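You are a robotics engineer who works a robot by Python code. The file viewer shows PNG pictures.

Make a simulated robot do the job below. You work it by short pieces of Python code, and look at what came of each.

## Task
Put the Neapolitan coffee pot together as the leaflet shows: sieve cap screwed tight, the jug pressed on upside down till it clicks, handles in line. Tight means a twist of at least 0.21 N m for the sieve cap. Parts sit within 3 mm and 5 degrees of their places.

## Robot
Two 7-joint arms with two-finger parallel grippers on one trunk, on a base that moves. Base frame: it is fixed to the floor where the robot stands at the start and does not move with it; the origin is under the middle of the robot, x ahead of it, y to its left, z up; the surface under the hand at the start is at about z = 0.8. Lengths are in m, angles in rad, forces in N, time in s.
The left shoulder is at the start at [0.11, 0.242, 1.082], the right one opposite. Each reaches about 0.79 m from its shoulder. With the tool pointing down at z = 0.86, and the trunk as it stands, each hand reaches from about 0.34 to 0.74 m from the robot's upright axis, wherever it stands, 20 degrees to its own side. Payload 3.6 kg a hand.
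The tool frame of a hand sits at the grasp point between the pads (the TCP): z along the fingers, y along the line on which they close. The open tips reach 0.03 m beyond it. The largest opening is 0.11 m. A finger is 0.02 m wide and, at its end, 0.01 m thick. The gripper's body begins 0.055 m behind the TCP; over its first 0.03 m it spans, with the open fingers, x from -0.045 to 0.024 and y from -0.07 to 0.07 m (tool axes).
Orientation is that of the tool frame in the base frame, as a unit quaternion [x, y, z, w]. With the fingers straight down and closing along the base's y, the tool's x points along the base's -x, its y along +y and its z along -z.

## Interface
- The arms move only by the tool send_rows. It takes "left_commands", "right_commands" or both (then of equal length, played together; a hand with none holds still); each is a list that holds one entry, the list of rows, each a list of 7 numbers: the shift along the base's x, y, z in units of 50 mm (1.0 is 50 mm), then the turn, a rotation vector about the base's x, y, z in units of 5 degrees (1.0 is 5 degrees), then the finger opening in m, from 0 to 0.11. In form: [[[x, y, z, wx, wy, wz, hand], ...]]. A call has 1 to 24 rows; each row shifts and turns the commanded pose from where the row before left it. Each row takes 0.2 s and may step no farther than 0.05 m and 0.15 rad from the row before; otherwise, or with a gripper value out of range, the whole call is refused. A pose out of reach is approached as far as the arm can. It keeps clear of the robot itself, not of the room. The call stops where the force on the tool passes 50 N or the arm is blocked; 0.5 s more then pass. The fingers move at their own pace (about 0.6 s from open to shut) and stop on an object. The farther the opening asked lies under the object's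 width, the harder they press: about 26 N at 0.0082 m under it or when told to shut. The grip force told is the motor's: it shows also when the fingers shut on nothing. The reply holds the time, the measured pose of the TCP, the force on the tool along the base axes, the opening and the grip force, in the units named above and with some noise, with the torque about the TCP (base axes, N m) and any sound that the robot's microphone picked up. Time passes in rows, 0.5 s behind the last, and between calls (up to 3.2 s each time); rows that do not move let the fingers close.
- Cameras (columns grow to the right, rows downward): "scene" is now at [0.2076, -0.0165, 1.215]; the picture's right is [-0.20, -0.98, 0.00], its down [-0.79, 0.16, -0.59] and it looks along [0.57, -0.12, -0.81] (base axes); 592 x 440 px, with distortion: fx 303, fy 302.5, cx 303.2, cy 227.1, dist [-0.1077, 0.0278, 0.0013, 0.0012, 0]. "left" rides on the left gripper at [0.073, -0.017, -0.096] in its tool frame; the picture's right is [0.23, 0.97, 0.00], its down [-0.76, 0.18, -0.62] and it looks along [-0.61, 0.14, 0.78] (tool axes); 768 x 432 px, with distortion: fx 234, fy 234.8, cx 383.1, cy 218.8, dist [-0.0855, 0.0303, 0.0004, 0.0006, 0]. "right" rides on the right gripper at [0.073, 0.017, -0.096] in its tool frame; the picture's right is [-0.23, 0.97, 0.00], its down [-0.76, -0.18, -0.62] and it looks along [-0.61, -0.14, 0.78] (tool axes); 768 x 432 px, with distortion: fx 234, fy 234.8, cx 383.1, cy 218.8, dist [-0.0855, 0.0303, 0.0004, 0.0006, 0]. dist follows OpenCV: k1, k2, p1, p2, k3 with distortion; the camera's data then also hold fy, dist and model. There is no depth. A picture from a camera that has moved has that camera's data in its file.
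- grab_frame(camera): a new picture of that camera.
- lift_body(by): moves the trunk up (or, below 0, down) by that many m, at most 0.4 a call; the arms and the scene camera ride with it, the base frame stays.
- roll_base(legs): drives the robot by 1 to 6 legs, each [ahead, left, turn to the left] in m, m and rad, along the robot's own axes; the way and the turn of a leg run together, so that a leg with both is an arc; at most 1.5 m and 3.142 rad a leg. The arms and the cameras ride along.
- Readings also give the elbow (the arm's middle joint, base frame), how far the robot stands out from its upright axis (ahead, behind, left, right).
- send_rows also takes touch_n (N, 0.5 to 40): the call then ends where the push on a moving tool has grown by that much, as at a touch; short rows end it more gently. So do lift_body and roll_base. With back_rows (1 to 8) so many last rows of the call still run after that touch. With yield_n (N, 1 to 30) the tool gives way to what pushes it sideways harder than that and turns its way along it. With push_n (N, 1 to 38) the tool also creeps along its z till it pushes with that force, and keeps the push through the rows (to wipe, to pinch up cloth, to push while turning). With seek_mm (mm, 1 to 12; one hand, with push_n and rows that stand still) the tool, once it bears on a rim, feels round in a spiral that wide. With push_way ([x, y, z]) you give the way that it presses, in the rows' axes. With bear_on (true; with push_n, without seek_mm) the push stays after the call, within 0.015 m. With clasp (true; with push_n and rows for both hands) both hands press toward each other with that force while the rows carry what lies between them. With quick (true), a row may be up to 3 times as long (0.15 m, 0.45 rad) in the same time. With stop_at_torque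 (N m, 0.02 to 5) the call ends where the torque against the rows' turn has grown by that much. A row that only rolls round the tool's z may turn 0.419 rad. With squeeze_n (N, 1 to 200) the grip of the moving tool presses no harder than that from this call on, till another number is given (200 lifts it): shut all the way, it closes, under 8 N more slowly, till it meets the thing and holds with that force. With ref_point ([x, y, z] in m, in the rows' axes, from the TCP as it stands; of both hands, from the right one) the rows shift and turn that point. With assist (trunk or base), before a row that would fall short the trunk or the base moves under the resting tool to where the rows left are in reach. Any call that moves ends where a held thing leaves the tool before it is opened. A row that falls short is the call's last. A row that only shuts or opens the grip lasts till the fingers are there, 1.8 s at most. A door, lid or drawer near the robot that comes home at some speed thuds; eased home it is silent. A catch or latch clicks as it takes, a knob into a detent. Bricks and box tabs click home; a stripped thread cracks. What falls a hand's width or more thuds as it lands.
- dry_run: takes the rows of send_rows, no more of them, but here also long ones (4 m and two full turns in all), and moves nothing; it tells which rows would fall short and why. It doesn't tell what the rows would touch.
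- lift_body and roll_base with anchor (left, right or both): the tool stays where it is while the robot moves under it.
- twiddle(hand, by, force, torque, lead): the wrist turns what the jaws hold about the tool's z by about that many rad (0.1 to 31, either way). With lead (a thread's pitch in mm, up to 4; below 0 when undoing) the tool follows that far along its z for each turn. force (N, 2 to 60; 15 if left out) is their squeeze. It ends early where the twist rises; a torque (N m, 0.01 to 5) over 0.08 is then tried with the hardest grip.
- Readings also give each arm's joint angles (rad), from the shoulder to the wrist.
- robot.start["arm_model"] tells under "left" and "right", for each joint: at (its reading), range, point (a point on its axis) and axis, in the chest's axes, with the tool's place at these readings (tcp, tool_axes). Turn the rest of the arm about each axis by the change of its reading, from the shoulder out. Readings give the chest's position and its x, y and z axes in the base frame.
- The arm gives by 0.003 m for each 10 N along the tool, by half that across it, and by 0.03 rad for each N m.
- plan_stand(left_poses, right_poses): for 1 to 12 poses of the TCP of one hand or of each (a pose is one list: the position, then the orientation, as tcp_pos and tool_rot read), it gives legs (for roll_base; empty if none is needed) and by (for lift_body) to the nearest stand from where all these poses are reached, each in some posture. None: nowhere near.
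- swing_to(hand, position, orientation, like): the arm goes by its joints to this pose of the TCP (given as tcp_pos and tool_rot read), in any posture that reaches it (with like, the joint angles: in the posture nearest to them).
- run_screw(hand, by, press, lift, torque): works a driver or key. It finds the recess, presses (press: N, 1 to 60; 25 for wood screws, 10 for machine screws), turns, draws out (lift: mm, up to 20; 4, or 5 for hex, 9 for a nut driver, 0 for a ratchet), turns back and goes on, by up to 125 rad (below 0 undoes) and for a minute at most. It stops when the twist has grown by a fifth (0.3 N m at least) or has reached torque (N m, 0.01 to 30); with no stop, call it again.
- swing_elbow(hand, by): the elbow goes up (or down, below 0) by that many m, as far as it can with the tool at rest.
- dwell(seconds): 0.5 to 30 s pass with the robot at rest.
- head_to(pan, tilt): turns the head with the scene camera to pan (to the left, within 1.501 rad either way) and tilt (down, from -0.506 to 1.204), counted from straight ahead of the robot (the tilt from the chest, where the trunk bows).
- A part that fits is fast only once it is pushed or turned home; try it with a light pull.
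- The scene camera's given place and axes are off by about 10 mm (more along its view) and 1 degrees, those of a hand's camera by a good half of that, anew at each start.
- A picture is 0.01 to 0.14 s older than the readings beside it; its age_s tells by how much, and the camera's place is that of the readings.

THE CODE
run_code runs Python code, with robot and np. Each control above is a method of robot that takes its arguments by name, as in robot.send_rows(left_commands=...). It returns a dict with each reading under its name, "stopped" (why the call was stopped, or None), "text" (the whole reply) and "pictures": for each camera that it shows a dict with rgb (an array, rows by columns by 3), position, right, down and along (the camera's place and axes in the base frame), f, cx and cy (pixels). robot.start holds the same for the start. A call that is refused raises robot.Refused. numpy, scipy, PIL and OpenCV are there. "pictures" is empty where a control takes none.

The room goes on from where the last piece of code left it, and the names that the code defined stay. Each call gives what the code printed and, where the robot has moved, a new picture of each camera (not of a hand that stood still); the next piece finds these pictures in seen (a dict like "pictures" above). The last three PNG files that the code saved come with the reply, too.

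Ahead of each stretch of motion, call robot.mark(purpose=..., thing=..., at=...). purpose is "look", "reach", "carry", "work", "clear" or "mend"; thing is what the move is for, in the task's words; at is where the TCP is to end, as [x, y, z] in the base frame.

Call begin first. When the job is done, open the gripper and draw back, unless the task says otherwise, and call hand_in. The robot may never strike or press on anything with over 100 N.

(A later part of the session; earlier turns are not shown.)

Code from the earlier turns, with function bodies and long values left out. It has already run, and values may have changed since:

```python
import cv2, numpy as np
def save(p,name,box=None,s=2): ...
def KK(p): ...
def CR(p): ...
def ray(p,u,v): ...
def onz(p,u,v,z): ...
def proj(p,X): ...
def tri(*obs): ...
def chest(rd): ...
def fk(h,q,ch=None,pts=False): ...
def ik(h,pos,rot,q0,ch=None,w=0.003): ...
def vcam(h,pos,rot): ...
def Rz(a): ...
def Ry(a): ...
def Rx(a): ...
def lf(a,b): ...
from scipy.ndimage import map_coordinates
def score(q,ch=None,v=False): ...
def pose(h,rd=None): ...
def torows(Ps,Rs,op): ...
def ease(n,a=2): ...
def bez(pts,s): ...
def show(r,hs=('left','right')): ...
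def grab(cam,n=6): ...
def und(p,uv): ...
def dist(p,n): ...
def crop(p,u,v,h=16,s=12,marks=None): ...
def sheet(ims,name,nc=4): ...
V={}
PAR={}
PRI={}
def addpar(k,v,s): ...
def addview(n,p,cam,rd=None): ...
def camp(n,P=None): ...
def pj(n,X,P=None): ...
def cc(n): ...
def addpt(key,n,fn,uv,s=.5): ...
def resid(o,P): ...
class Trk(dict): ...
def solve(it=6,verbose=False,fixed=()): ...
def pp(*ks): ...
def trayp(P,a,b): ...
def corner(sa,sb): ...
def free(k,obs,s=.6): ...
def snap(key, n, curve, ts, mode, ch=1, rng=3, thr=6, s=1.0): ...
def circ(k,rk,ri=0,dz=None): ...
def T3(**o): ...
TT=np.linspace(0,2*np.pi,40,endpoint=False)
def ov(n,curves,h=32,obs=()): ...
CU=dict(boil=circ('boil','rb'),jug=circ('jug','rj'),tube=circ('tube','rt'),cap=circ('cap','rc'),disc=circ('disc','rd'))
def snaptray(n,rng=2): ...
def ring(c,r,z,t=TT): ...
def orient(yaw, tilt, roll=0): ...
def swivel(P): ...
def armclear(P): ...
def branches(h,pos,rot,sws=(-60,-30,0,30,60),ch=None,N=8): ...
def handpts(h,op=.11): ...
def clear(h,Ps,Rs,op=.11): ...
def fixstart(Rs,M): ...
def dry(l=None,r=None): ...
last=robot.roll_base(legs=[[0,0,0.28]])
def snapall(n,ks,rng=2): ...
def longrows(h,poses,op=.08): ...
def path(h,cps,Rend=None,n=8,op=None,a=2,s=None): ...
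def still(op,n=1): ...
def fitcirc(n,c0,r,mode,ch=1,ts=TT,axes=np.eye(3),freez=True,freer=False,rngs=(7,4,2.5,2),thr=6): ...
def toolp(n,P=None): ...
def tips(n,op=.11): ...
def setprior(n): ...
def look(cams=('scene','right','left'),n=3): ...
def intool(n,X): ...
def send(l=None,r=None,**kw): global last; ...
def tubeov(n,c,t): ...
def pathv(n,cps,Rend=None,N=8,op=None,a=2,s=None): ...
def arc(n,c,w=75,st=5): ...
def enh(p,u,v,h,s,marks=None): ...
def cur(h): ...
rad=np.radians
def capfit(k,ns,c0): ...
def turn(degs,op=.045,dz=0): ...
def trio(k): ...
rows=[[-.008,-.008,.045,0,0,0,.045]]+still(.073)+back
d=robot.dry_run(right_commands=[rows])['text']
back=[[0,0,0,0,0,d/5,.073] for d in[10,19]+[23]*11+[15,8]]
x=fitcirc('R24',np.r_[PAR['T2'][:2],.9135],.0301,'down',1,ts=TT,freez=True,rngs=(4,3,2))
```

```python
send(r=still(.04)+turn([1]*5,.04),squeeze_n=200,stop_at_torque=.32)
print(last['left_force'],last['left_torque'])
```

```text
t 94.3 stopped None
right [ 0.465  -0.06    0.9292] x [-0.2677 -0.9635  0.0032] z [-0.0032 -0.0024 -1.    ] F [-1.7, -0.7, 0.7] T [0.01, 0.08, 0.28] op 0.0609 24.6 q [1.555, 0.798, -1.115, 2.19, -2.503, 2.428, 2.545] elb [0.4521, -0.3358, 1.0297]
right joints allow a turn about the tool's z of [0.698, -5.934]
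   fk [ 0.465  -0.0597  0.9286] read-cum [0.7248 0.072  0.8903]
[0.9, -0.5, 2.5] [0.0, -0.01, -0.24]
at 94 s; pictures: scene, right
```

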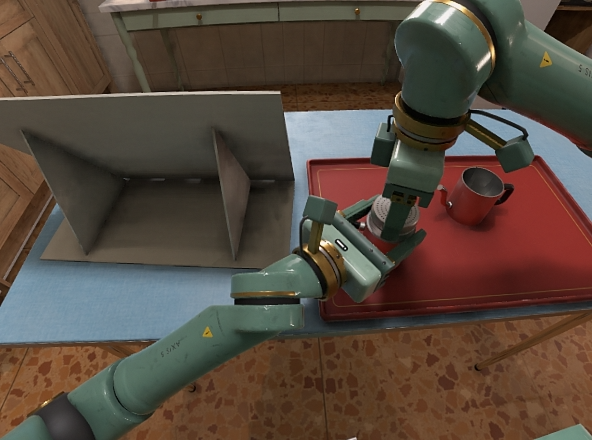

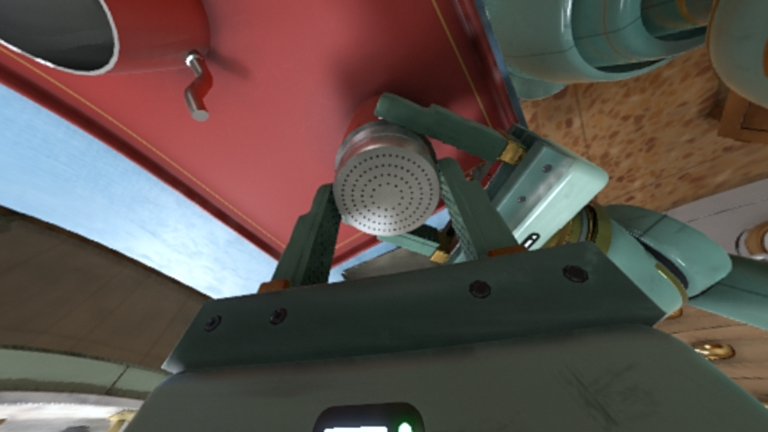

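```python
look(('right','left'))
send(r=turn([.7]*3,.04)+still(.04,2),stop_at_torque=.2)
print(last['left_force'],last['left_torque']);look(('right','left'))
sheet([crop(V['R%d'%k]['p'],386,175,72,5) for k in(26,27)]+[crop(V['L%d'%k]['p'],378,195,90,4) for k in(26,27)],'a.png',2)
```

```text
['R26', 'L26']
t 95.4 stopped None
right [ 0.4651 -0.06    0.9292] x [-0.3033 -0.9529  0.0048] z [-0.0048 -0.0035 -1.    ] F [-2.1, -1.1, 1.3] T [0.01, 0.09, 0.27] op 0.0609 24.8 q [1.552, 0.796, -1.11, 2.19, -2.512, 2.435, 2.576] elb [0.4537, -0.3327, 1.0292]
left_mean force [1.67, 0.3, 3.57]
right_mean force [-1.7, -0.32, 0.95]
right joints allow a turn about the tool's z of [0.698, -5.934]
   fk [ 0.4654 -0.0595  0.9291] read-cum [0.7249 0.072  0.8903]
[1.4, 0.9, 3.0] [0.0, -0.06, -0.27]
['R27', 'L27']
at 95 s; pictures: scene, a.png
```

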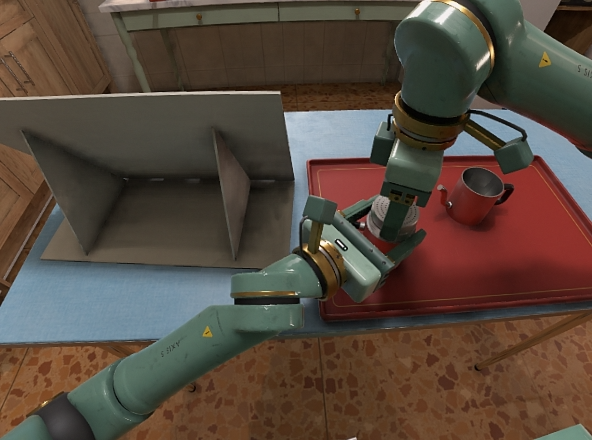

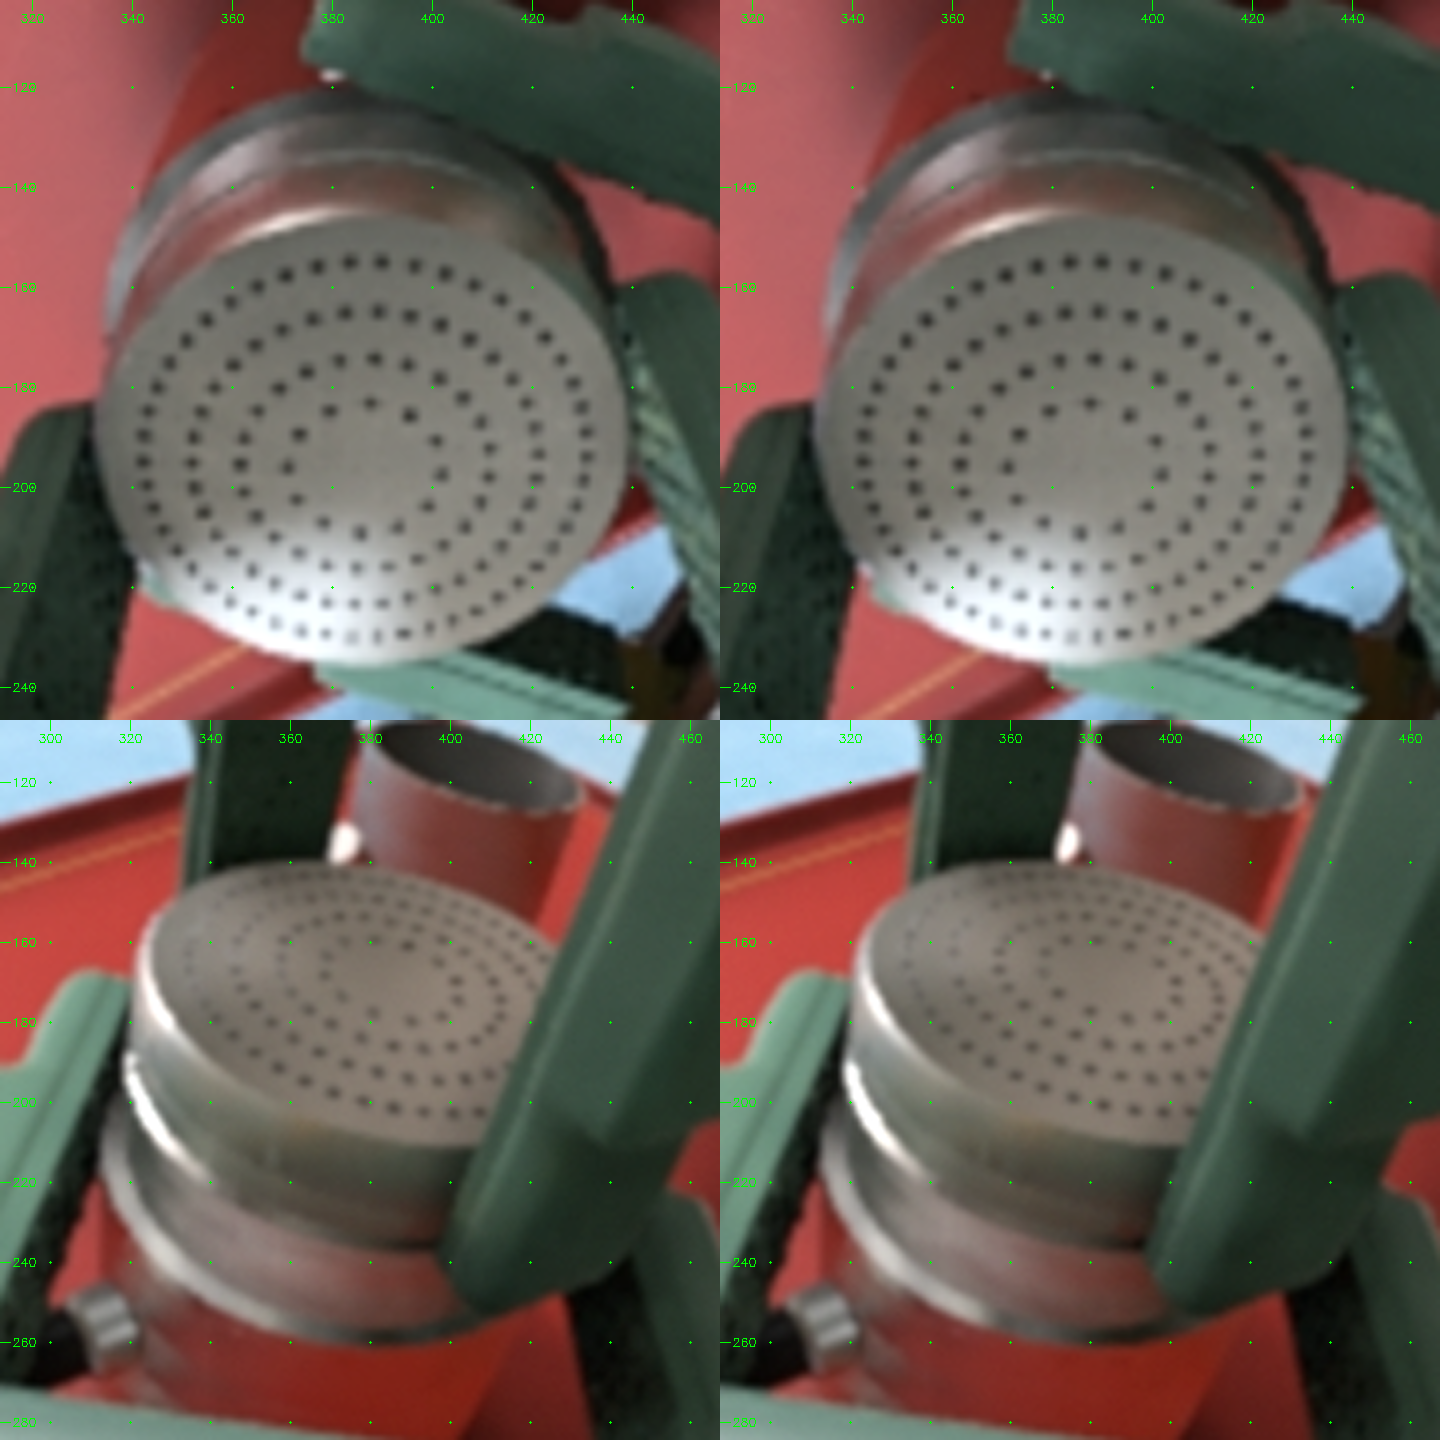

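```python
send(r=turn([1]*5,.04)+still(.04,1),stop_at_torque=.15)
print(last['left_force'],last['left_torque'])
```

```text
t 96.9 stopped None
right [ 0.4653 -0.0603  0.9291] x [-0.3882 -0.9216  0.0022] z [-0.0044 -0.0005 -1.    ] F [-1.5, -0.8, 0.9] T [0.04, 0.02, 0.2] op 0.0609 25.2 q [1.538, 0.792, -1.094, 2.189, -2.527, 2.452, 2.651] elb [0.453, -0.3301, 1.0263]
right joints allow a turn about the tool's z of [0.524, -6.109]
   fk [ 0.4651 -0.0592  0.9289] read-cum [0.7251 0.0717 0.8902]
[1.7, 0.6, 3.2] [-0.03, 0.0, -0.22]
at 97 s; pictures: scene, right
```

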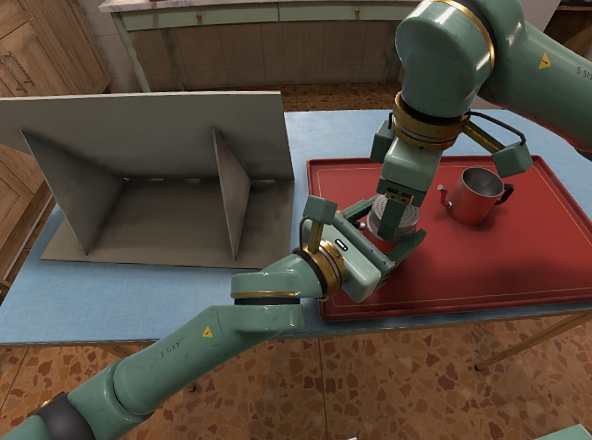

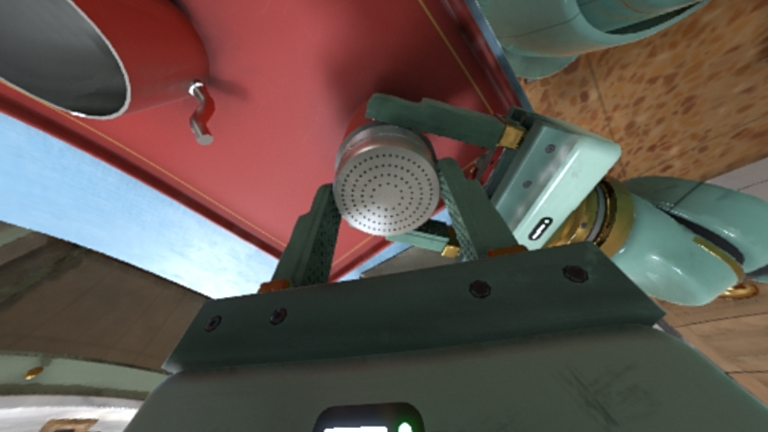

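```python
print(last['text'])
look(('right','left'))
sheet([crop(V['R%d'%k]['p'],386,175,72,5) for k in(27,28)]+[crop(V['L%d'%k]['p'],378,195,90,4) for k in(25,28)],'a.png',2)
```

```text
t: 96.9
left_tcp_pos: [0.4578, -0.0524, 0.8869]
left_tool_rot: [0.677, -0.304, 0.612, 0.274]
left_force: [1.7, 0.6, 3.2]
left_torque: [-0.03, 0.0, -0.22]
left_opening: 0.0671
left_gripper_force: 25.6
left_joint angles: [0.735, 0.126, -1.148, 1.962, 0.309, -0.66, -2.611]
left_elbow: [0.1832, 0.3175, 0.8077]
right_tcp_pos: [0.4653, -0.0603, 0.9291]
right_tool_rot: [-0.553, 0.833, 0.001, -0.002]
right_force: [-1.5, -0.8, 0.9]
right_torque: [0.04, 0.02, 0.2]
right_opening: 0.0609
right_gripper_force: 25.2
right_joint angles: [1.538, 0.792, -1.094, 2.189, -2.527, 2.452, 2.651]
right_elbow: [0.453, -0.3301, 1.0263]
right joints allow a turn about the tool's z of: [0.524, -6.109]
trunk travel left (down, up): [-0.199, 0.564]
robot x, y, heading: [0.0003, -0.0004, 0.284]
stands out: [0.49, 0.304, 0.324, 0.518]
chest position: [0.0881, 0.0256, 1.0842]
chest axes: [[0.929, 0.2698, -0.2532], [-0.2789, 0.9603, 0.0], [0.2432, 0.0706, 0.9674]]
head pan, tilt: [-0.202, 0.944]
['R28', 'L28']
at 97 s; pictures: a.png
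```

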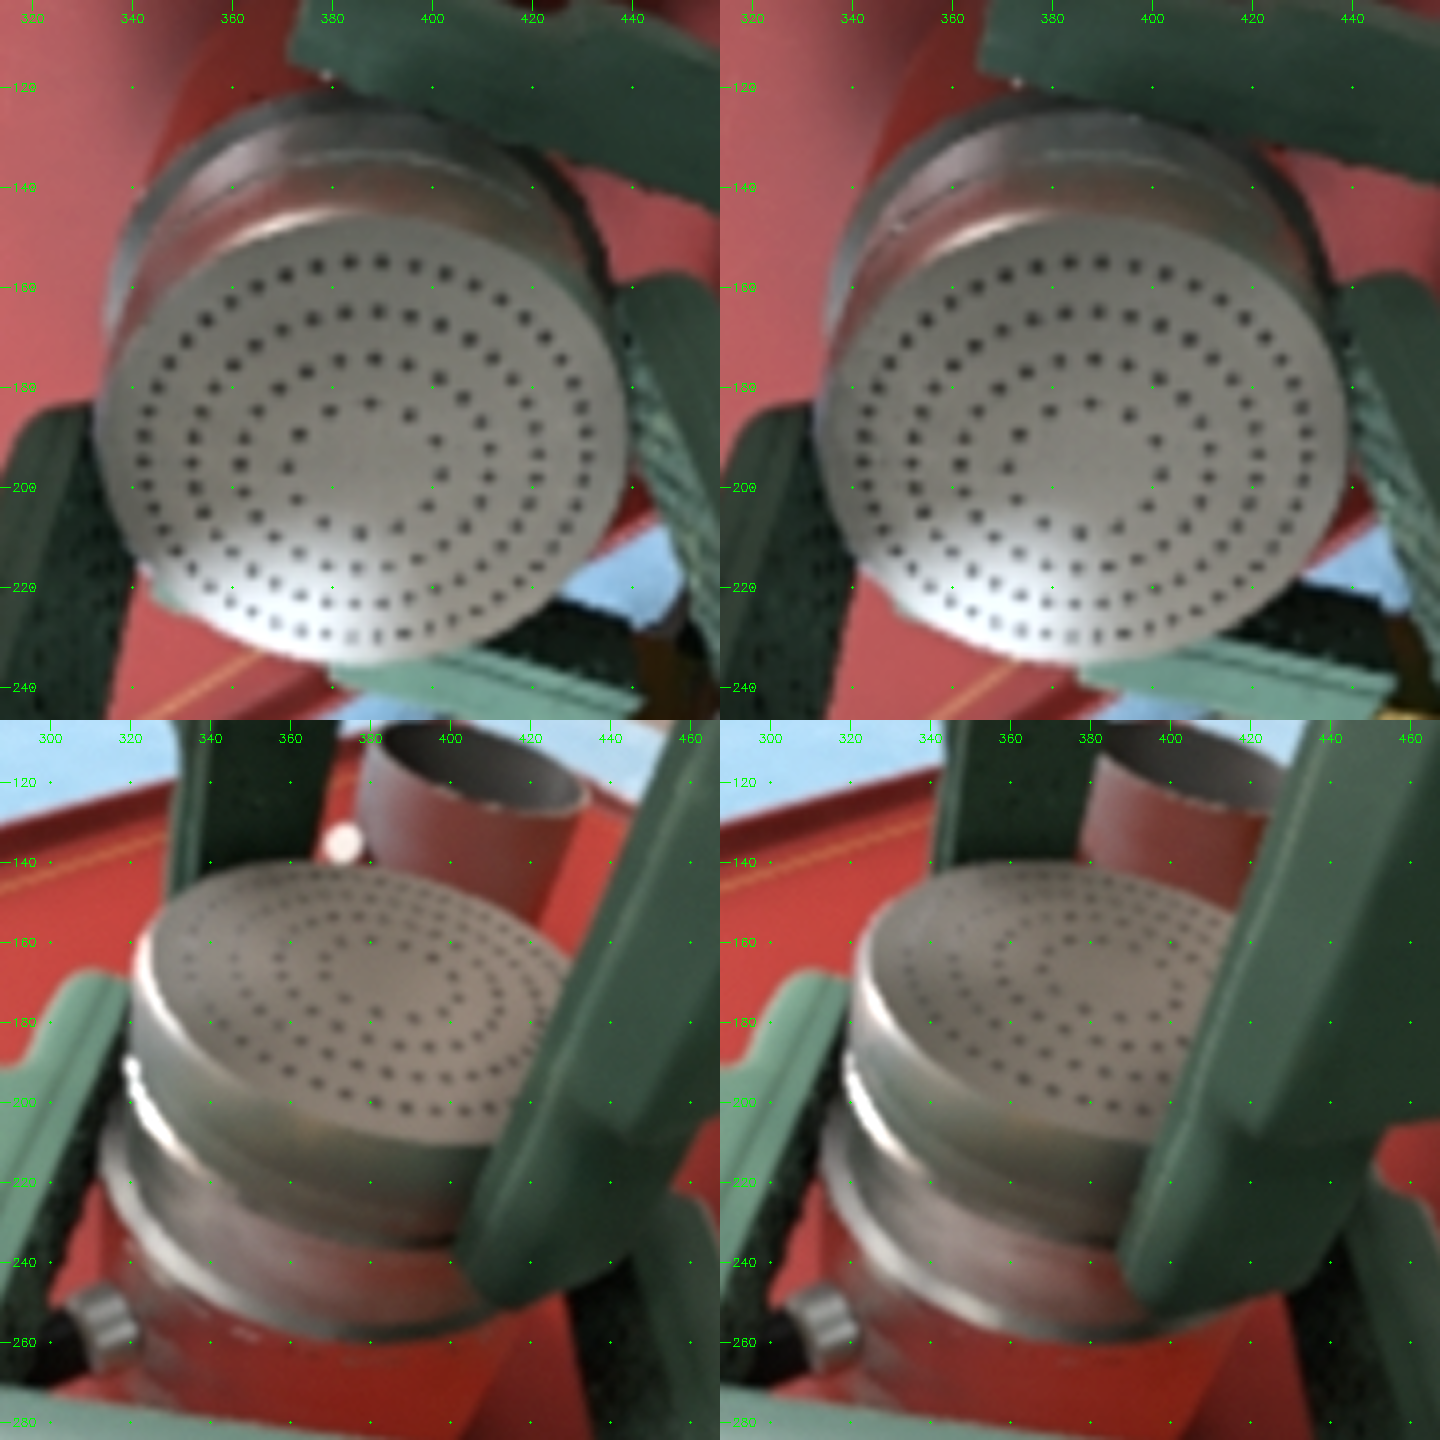

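```python
send(r=still(.04,5)+turn([1]*8,.04),push_n=12,stop_at_torque=.13)
print(last['left_force'],last['left_torque'])
look(('right','left'));trio(29)
```

```text
t 99.8 stopped None
right [ 0.4652 -0.0603  0.9286] x [-0.5162 -0.8565 -0.    ] z [ 0.  0. -1.] F [-1.4, -0.8, 11.1] T [-0.05, 0.1, 0.02] op 0.0606 24.2 q [1.517, 0.787, -1.072, 2.192, -2.56, 2.48, 2.773] elb [0.4508, -0.3316, 1.0194]
right joints allow a turn about the tool's z of [0.349, -6.109]
   fk [ 0.4653 -0.0603  0.9288] read-cum [0.725  0.0717 0.8897]
[2.3, 0.9, 0.8] [-0.01, -0.05, -0.09]
['R29', 'L29']
at 100 s; pictures: scene, right, a.png
```

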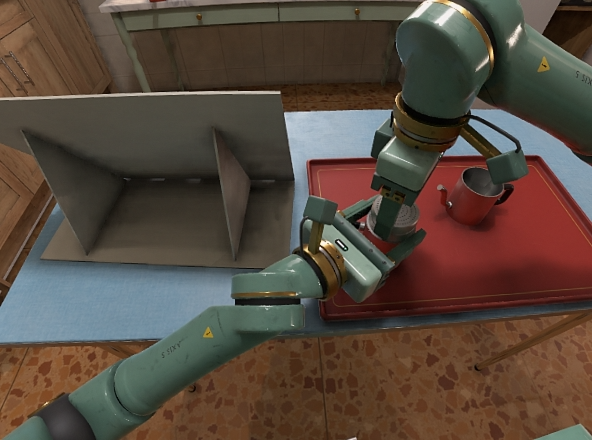

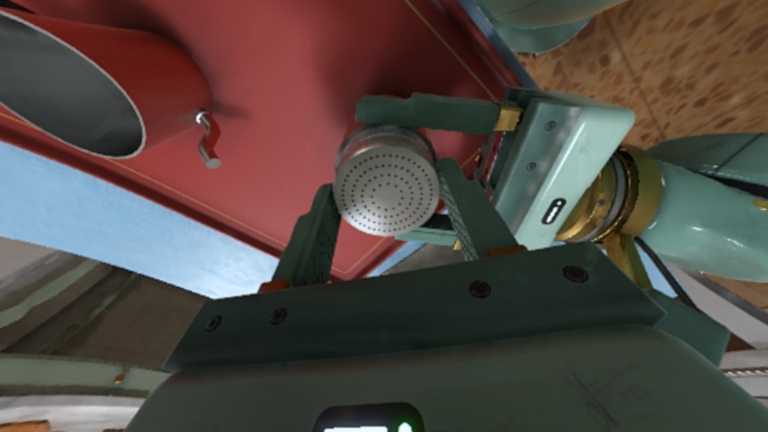

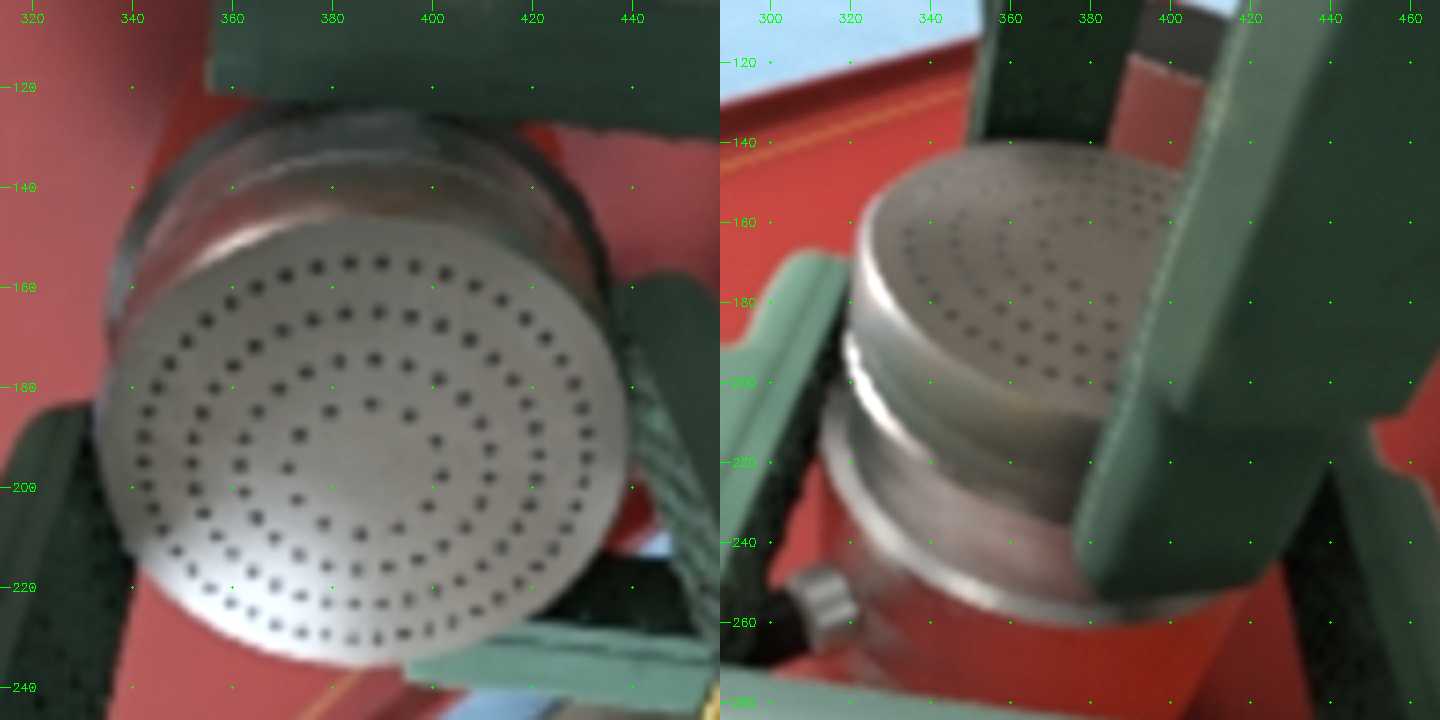

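```python
print(last['text'])
for n in('L16','L17','L25','L29'):
    p,M=toolp(n);ax=np.r_[PAR['T2'][:2],.883];t=(ax-p)@M[:,2];print(n,p,'centre z at axis',(p+t*M[:,2])[2])
addpar('rfl',[.034,-.026],[.0004,.003]);CU['fl']=circ('T2','rfl',0,1);CU['fl1']=circ('T','rfl',0,1)
for it in range(3):
    snap('fl','L17',CU['fl'],arc('L17',PAR['T2'],70,4),'down',[-.5,1,0],3,2);snap('fl','L16',CU['fl1'],arc('L16',PAR['T2'],85,4),'down',[-.5,1,0],3,2)
    snap('fl','R14',CU['fl1'],arc('R14',PAR['T2'],50,4),'down',[-.5,1,0],2,2);snap('fl','S16',CU['fl1'],arc('S16',PAR['T2'],70,4),'down',[-.5,1,0],2,2)
    solve(2)
pp('rfl','T','T2','A','rcol');print('flange top',PAR['T2'][2]+PAR['rfl'][1],toolp('L17')[0])
# cap height over the strokes, all in the frame of L17 (the left hand has not moved)
def asL17(n):
    V['X']=dict(V['L17']);V['X']['p']=dict(V['L17']['p'],rgb=V[n]['p']['rgb']);V['X'].pop('mask');addpar('v_X',PAR['v_L17'],.001)
def capz(n,ts):
    asL17(n);best=[]
    im=cv2.GaussianBlur(V[n]['p']['rgb'].astype(float),(0,0),.7)
    zs=np.arange(.909,.919,.00005)
    f=[np.mean(map_coordinates(im[...,0],pj('X',ring(PAR['T2'],.0301,z+.0005,ts)).T[::-1],order=1)-map_coordinates(im[...,0],pj('X',ring(PAR['T2'],.0301,z-.0005,ts)).T[::-1],order=1)) for z in zs]
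    return round(zs[np.argmax(f)],5)
for n in('L19','L20','L22','L24'): print(n,capz(n,rad(np.r_[150:195:1])))
for n in('L21','L23','L25','L27','L28','L29'): print(n,capz(n,rad(np.r_[100:125:1])))
```

```text
t: 99.8
left_tcp_pos: [0.4577, -0.0524, 0.8868]
left_tool_rot: [0.677, -0.302, 0.613, 0.272]
left_force: [2.3, 0.9, 0.8]
left_torque: [-0.01, -0.05, -0.09]
left_opening: 0.0671
left_gripper_force: 26.0
left_joint angles: [0.73, 0.122, -1.145, 1.962, 0.304, -0.663, -2.611]
left_elbow: [0.1846, 0.3162, 0.809]
right_tcp_pos: [0.4652, -0.0603, 0.9286]
right_tool_rot: [-0.492, 0.871, 0.0, 0.0]
right_force: [-1.4, -0.8, 11.1]
right_torque: [-0.05, 0.1, 0.02]
right_opening: 0.0606
right_gripper_force: 24.2
right_joint angles: [1.517, 0.787, -1.072, 2.192, -2.56, 2.48, 2.773]
right_elbow: [0.4508, -0.3316, 1.0194]
right joints allow a turn about the tool's z of: [0.349, -6.109]
trunk travel left (down, up): [-0.199, 0.564]
robot x, y, heading: [0.0003, -0.0004, 0.284]
stands out: [0.486, 0.304, 0.323, 0.518]
chest position: [0.0881, 0.0247, 1.0847]
chest axes: [[0.9291, 0.2698, -0.2528], [-0.2789, 0.9603, -0.0002], [0.2427, 0.0707, 0.9675]]
head pan, tilt: [-0.202, 0.944]
L16 [ 0.419  -0.0123  0.8898] centre z at axis 0.8830294734576626
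L17 [ 0.4568 -0.0521  0.8858] centre z at axis 0.8846475440090086
L25 [ 0.4579 -0.0516  0.8861] centre z at axis 0.884921150033984
L29 [ 0.4573 -0.0519  0.8866] centre z at axis 0.8854545700812303
rfl [ 0.034  -0.0263] +- [0.0001 0.0003]
T [ 0.4642 -0.0612  0.9092] +- [0.0003 0.0003 0.0004]
T2 [ 0.4645 -0.0609  0.909 ] +- [0.0004 0.0003 0.0004]
A [ 0.4636 -0.0611  0.8801] +- [0.0003 0.0003 0.0004]
rcol [ 0.0312 -0.0117] +- [0.0002 0.0003]
flange top 0.882671909746929 [ 0.4568 -0.0521  0.8859]
L19 0.9176
L20 0.91655
L22 0.916
L24 0.91445
L21 0.9148
L23 0.91325
L25 0.91235
L27 0.91815
L28 0.9181
L29 0.9111
at 100 s; pictures: none, as the robot has not moved
```

```python
V.pop('X');PAR.pop('v_X');PRI.pop('v_X')
robot.mark(purpose='mend',thing='sieve cap',at=[.465,-.0605,.934])
p,M=toolp('L17');M2=Rz(-48)@Ry(-4)@Rz(48)@M;ax=np.r_[PAR['T2'][:2],.883];t=(ax-p)@M[:,2];c=p+t*M[:,2];p2=c+[0,0,.0064]-t*M2[:,2]
rl=still(.05)+still(.078)+pathv((p,M),[p2],M2,6,.078)+still(.078)
rr=[[0,0,.065,0,0,0,.04]]+still(.073)+[[0,0,.055,0,0,1,.073]]*2+[[0,0,0,0,0,d/5,.073] for d in(18,23,23,16,6)]
print(p2-p);d=robot.dry_run(left_commands=[rl],right_commands=[rr])['text'];print(d)
if 'every row' in d:
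    send(l=rl,r=rr);look()
    sheet([crop(V['R30']['p'],386,175,72,5),crop(V['L30']['p'],378,195,90,4)],'a.png',2)
```

```text
[-0.      0.      0.0056]
every row is in reach
t 102.3 stopped None
left [ 0.4579 -0.0521  0.8909] x [ 0.0252 -0.0235  0.9994] z [ 0.6722 -0.7396 -0.0343] F [-0.7, 0.6, -1.9] T [-0.07, 0.05, 0.05] op 0.0782 0.1 q [0.731, 0.134, -1.161, 1.951, 0.195, -0.565, -2.553] elb [0.1852, 0.321, 0.8107]
right [ 0.4671 -0.059   0.9341] x [ 0.9041 -0.4273 -0.002 ] z [-0.002   0.0004 -1.    ] F [0.7, -0.7, 1.0] T [-0.01, -0.03, -0.07] op 0.0726 0.0 q [1.756, 0.848, -1.339, 2.19, -2.26, 2.169, 1.311] elb [0.4534, -0.345, 1.0726]
left joints allow a turn about the tool's z of [3.142, -1.571]
right joints allow a turn about the tool's z of [2.094, -4.538]
   fk [ 0.4565 -0.0516  0.8936] read-cum [0.3763 0.0806 0.9251]
   fk [ 0.4641 -0.0598  0.9338] read-cum [0.7269 0.073  0.8864]
['S30', 'R30', 'L30']
at 102 s; pictures: scene, right, left, a.png
```

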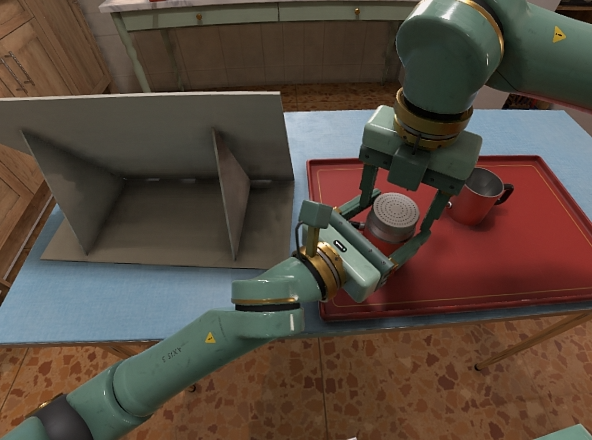

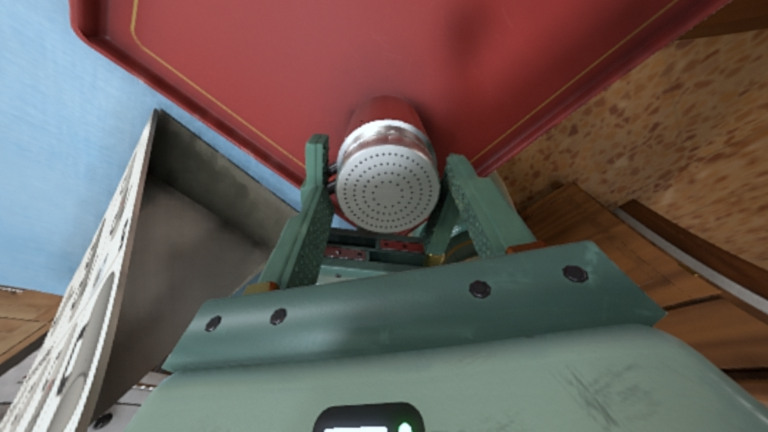

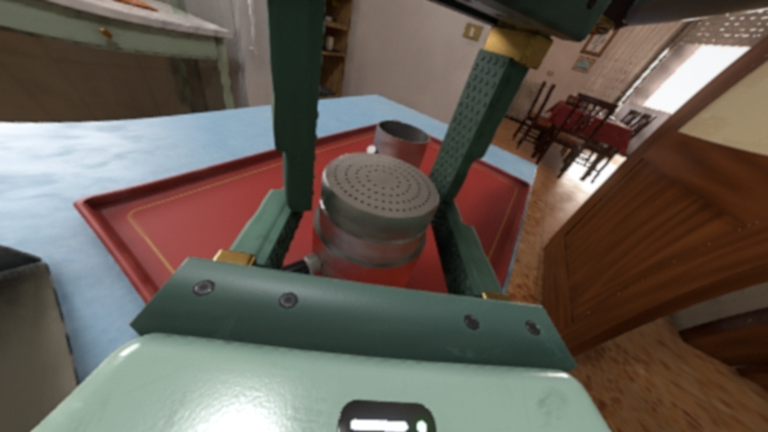

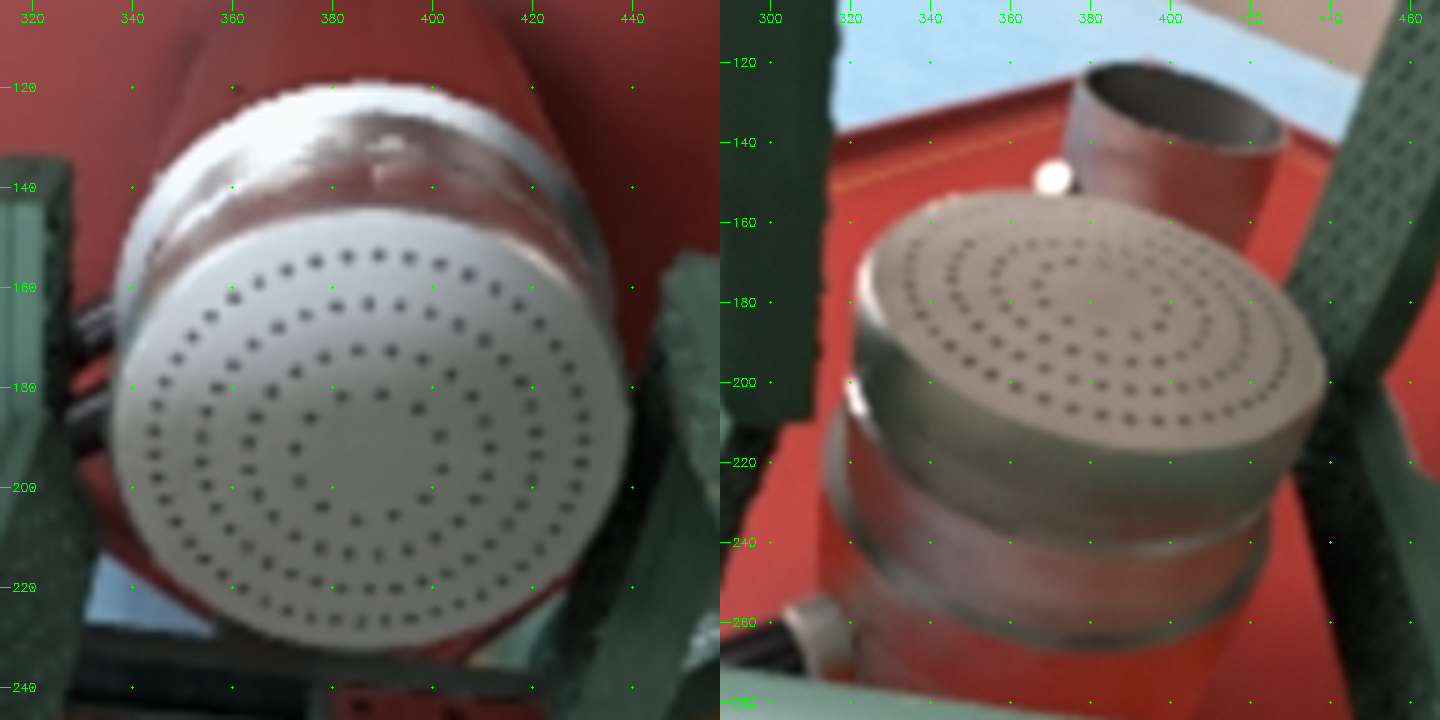

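```python
addpar('T3',PAR['T2'],[.003,.003,.0002]);CU['fl3']=circ('T3','rfl',0,1);CU['col3']=circ('T3','rcol',0,1);addpar('cz',[.0301,.004],[.0001,.003]);CU['cap3']=circ('T3','cz',0,1)
for it in range(4):
    for n in('S30','R30','L30'):
        snaptray(n);snap('cap3',n,CU['cap3'],TT,'down',1,3,15)
    for n in('R30','L30'): snap('fl',n,CU['fl3'],arc(n,PAR['T2'],60,4),'down',[-.5,1,0],3,2)
    snap('col','L30',CU['col3'],arc('L30',PAR['T2'],60,4),'down',[-.5,1,0],2,2)
    solve(2)
solve(1,['S30','R30','L30']);pp('T3','cz','rfl','rcol');print(toolp('R30')[0],toolp('L30'))
ft=PAR['T3']+[0,0,PAR['rfl'][1]];print('flange top in left tool',intool('L30',ft),'cap top in right',intool('R30',PAR['T3']+[0,0,PAR['cz'][1]]))
```

```text
{(('s', 0), 'S30'): 0.13, (('s', 1), 'S30'): 0.2, (('s', 2), 'S30'): 0.09, (('s', 3), 'S30'): 0.15, ('cap3', 'S30'): 0.31, (('s', 0), 'R30'): 0.19, (('s', 3), 'R30'): 0.11, ('cap3', 'R30'): 0.52, (('s', 0), 'L30'): 0.1, (('s', 1), 'L30'): 0.15, (('s', 2), 'L30'): 0.21, (('s', 3), 'L30'): 0.45, ('cap3', 'L30'): 0.82, ('fl', 'R30'): 0.24, ('fl', 'L30'): 0.68, ('col', 'L30'): 0.33}
T3 [ 0.4647 -0.0607  0.909 ] +- [0.0004 0.0003 0.0002]
cz [0.03   0.0034] +- [0.0001 0.0003]
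rfl [ 0.034  -0.0263] +- [0.0001 0.0002]
rcol [ 0.0313 -0.0117] +- [0.0002 0.0003]
[ 0.4656 -0.0607  0.9329] (array([ 0.4574, -0.0519,  0.8916]), array([[ 0.0244, -0.7412,  0.6708],
       [-0.0232, -0.6713, -0.7408],
       [ 0.9994,  0.0025, -0.0336]]))
flange top in left tool [-0.0085  0.0004  0.0118] cap top in right [-0.0008  0.0003  0.0204]
at 102 s; pictures: none, as the robot has not moved
```

```python
send(l=still(.078)+still(.045),r=[[-.012,0,.04,0,0,0,.073]]+still(.04))
if last['left_opening']>.064:
    robot.mark(purpose='work',thing='sieve cap',at=[.465,-.0605,.934])
    send(r=turn([1.5]*8,.04),stop_at_torque=.3)
    print(last['left_force'],last['left_torque'],last['left_opening']);look(('right','left'));trio(31)
```

```text
t 103.0 stopped None
left [ 0.4588 -0.0523  0.8916] x [ 0.0169 -0.0246  0.9996] z [ 0.6691 -0.7426 -0.0296] F [0.8, 0.0, 1.7] T [-0.05, 0.06, -0.01] op 0.0664 25.7 q [0.73, 0.134, -1.162, 1.951, 0.187, -0.559, -2.557] elb [0.1791, 0.3197, 0.8088]
right [ 0.4643 -0.0597  0.9348] x [ 0.9031 -0.4294 -0.002 ] z [-0.002   0.0004 -1.    ] F [-1.7, -1.1, 0.5] T [0.03, -0.01, -0.03] op 0.0601 26.0 q [1.758, 0.85, -1.335, 2.194, -2.258, 2.171, 1.312] elb [0.4519, -0.3453, 1.0721]
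left joints allow a turn about the tool's z of [3.142, -1.571]
right joints allow a turn about the tool's z of [2.094, -4.538]
   fk [ 0.4561 -0.052   0.8941] read-cum [0.3772 0.0804 0.9258]
   fk [ 0.4635 -0.0603  0.9354] read-cum [0.7247 0.0723 0.8851]
t 104.9 stopped None
right [ 0.4645 -0.0597  0.9346] x [ 0.795  -0.6066 -0.0038] z [-0.0038  0.0013 -1.    ] F [-2.1, -0.5, 1.4] T [0.01, 0.01, 0.03] op 0.0601 26.1 q [1.73, 0.845, -1.304, 2.192, -2.283, 2.201, 1.503] elb [0.4538, -0.3451, 1.0684]
right joints allow a turn about the tool's z of [1.92, -4.712]
   fk [ 0.4633 -0.0602  0.9351] read-cum [0.7249 0.0723 0.8849]
[1.8, -0.1, 2.9] [-0.09, 0.04, -0.06] 0.0664
['R31', 'L31']
at 105 s; pictures: scene, right, left, a.png
```

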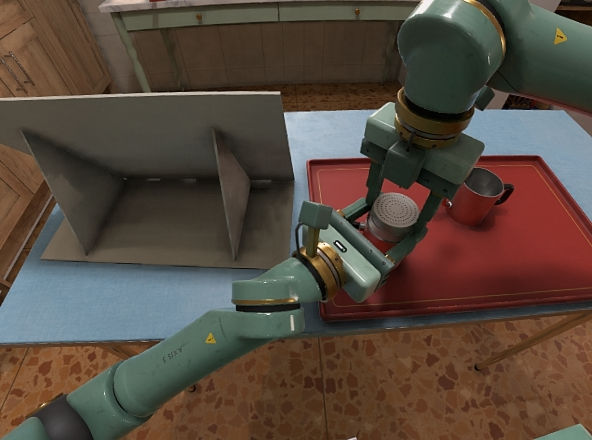

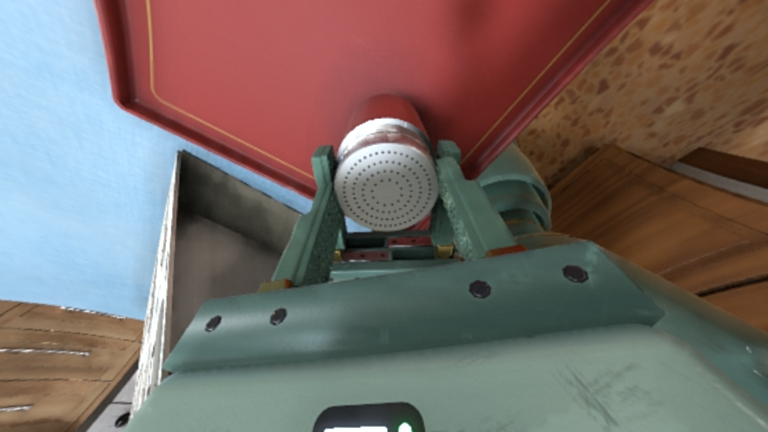

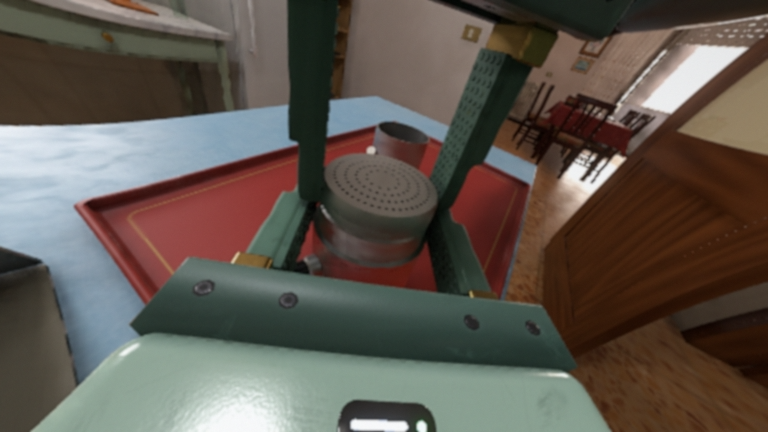

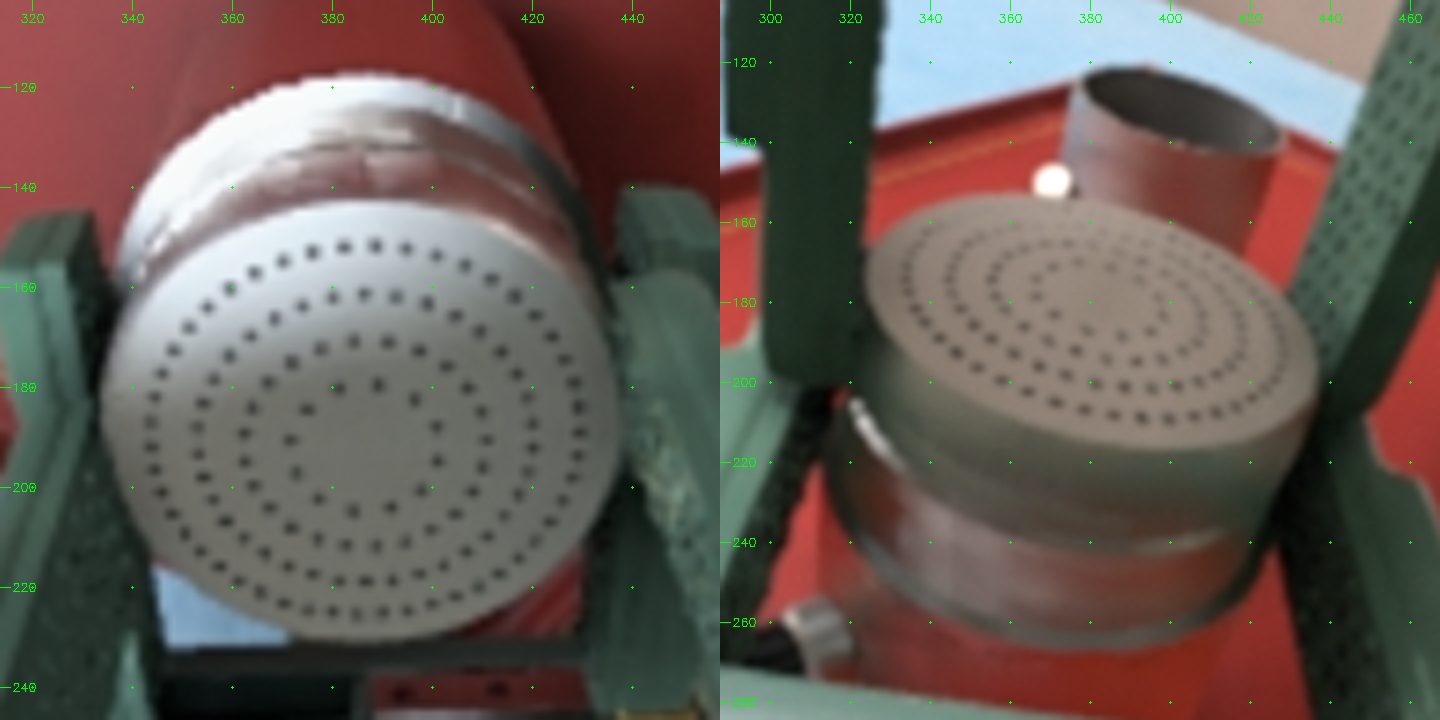

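```python
send(r=turn([4.3]*24,.04),stop_at_torque=.14,squeeze_n=11,push_n=2)
print(last['left_force'],last['left_torque'],last['left_opening'],last['left_gripper_force']);look();trio(32)
```

```text
t 110.1 stopped stopped in row 24 (right hand): the torque grew by the amount asked; the commanded pose is now the measured one
right [ 0.4645 -0.0593  0.9337] x [-0.6895 -0.7243 -0.    ] z [ 0.  0. -1.] F [0.4, 0.7, 0.5] T [0.03, 0.01, -0.05] op 0.0604 10.1 q [1.513, 0.782, -1.052, 2.192, -2.578, 2.512, 2.971] elb [0.4511, -0.3309, 1.0208]
right joints allow a turn about the tool's z of [0.175, -6.283]
stopped in row 24 (right hand) the torque grew by the amount asked; the commanded pose is now the measured one
   fk [ 0.4635 -0.0597  0.9344] read-cum [0.7249 0.0727 0.884 ]
[-1.0, -0.8, 2.0] [-0.03, -0.02, 0.05] 0.0664 25.7
['S32', 'R32', 'L32']
at 110 s; pictures: scene, right, a.png
```

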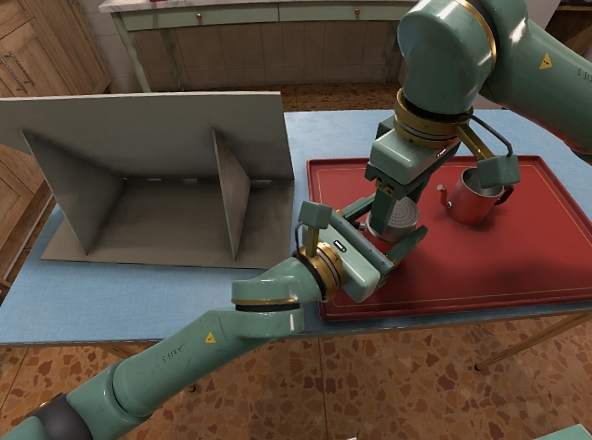

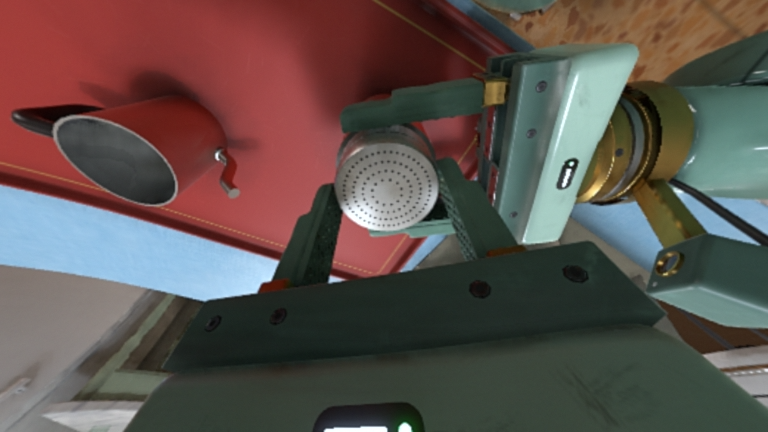

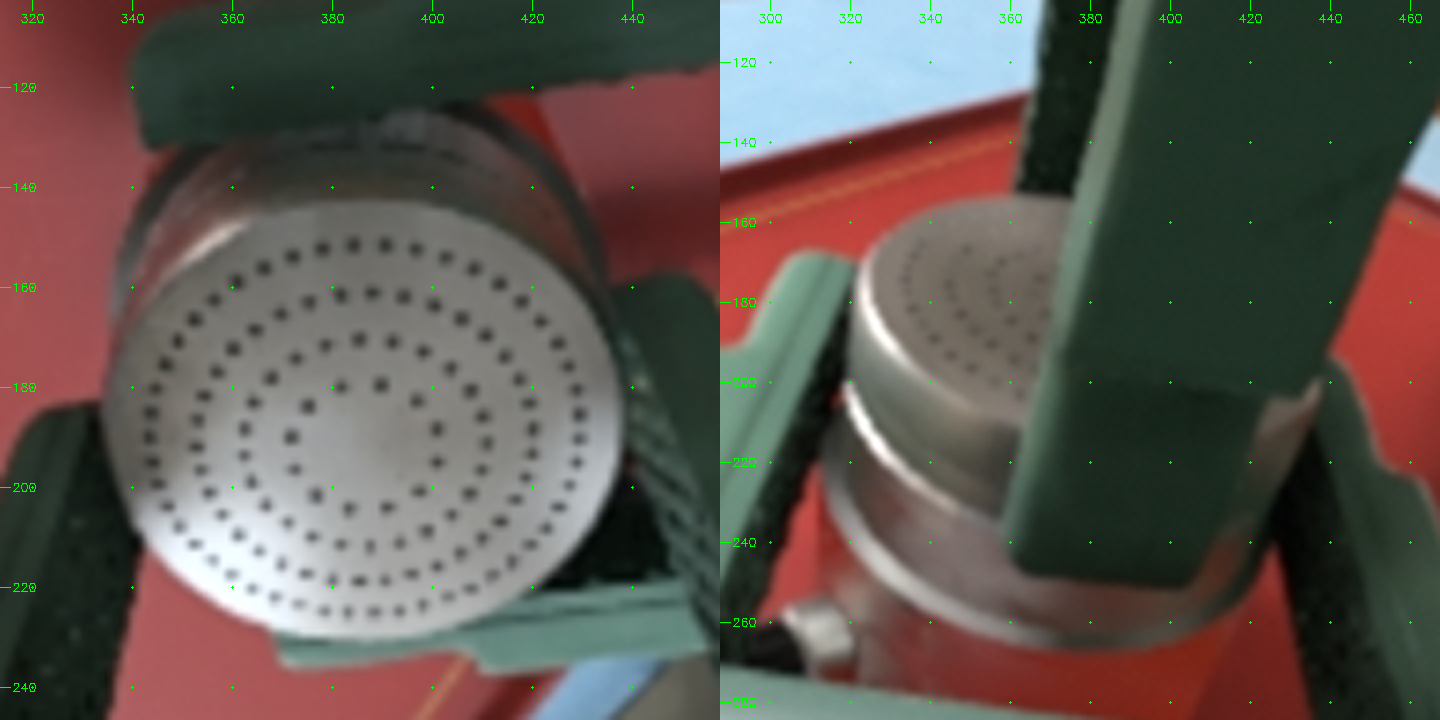

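```python
def polar(n):
    x=fitcirc(n,np.r_[PAR['T3'][:2],toolp(n)[0][2]-.019],.0301,'down',1,ts=TT,freez=True,rngs=(5,3,2))
    th=np.linspace(0,2*np.pi,720,endpoint=False);im=V[n]['p']['rgb'][...,1].astype(float);rs=np.arange(.006,.028,.0005)
    return rs,np.array([np.fft.rfft(map_coordinates(im,pj(n,ring(x,r,x[2],th)).T[::-1],order=3)) for r in rs])/360,x
rs,F,x=polar('R31')
print([(round(r,4),int(np.argmax(abs(f[8:60]))+8),round(float(abs(f[8:60]).max()),1)) for r,f in zip(rs.tolist(),F)])
```

```text
R31 fit [ 0.4636 -0.0597  0.9124  0.0301] n 34 med 0.36
[(0.006, 19, 0.2), (0.0065, 19, 0.3), (0.007, 11, 0.7), (0.0075, 12, 4.3), (0.008, 12, 11.2), (0.0085, 12, 18.3), (0.009, 12, 18.8), (0.0095, 12, 11.4), (0.01, 12, 4.3), (0.0105, 13, 0.9), (0.011, 12, 0.4), (0.0115, 9, 0.4), (0.012, 8, 0.4), (0.0125, 24, 1.5), (0.013, 24, 5.5), (0.0135, 24, 13.2), (0.014, 24, 19.7), (0.0145, 24, 18.2), (0.015, 24, 10.6), (0.0155, 24, 4.0), (0.016, 25, 0.8), (0.0165, 9, 0.6), (0.017, 9, 0.4), (0.0175, 15, 0.5), (0.018, 36, 1.4), (0.0185, 36, 6.7), (0.019, 36, 15.5), (0.0195, 36, 20.9), (0.02, 36, 18.4), (0.0205, 36, 9.9), (0.021, 36, 3.1), (0.0215, 9, 0.6), (0.022, 9, 0.6), (0.0225, 9, 0.6), (0.023, 9, 0.7), (0.0235, 48, 1.9), (0.024, 48, 7.8), (0.0245, 48, 17.5), (0.025, 48, 23.0), (0.0255, 48, 18.2), (0.026, 48, 9.0), (0.0265, 48, 3.0), (0.027, 9, 1.0), (0.0275, 9, 1.2)]
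at 110 s; pictures: none, as the robot has not moved
```

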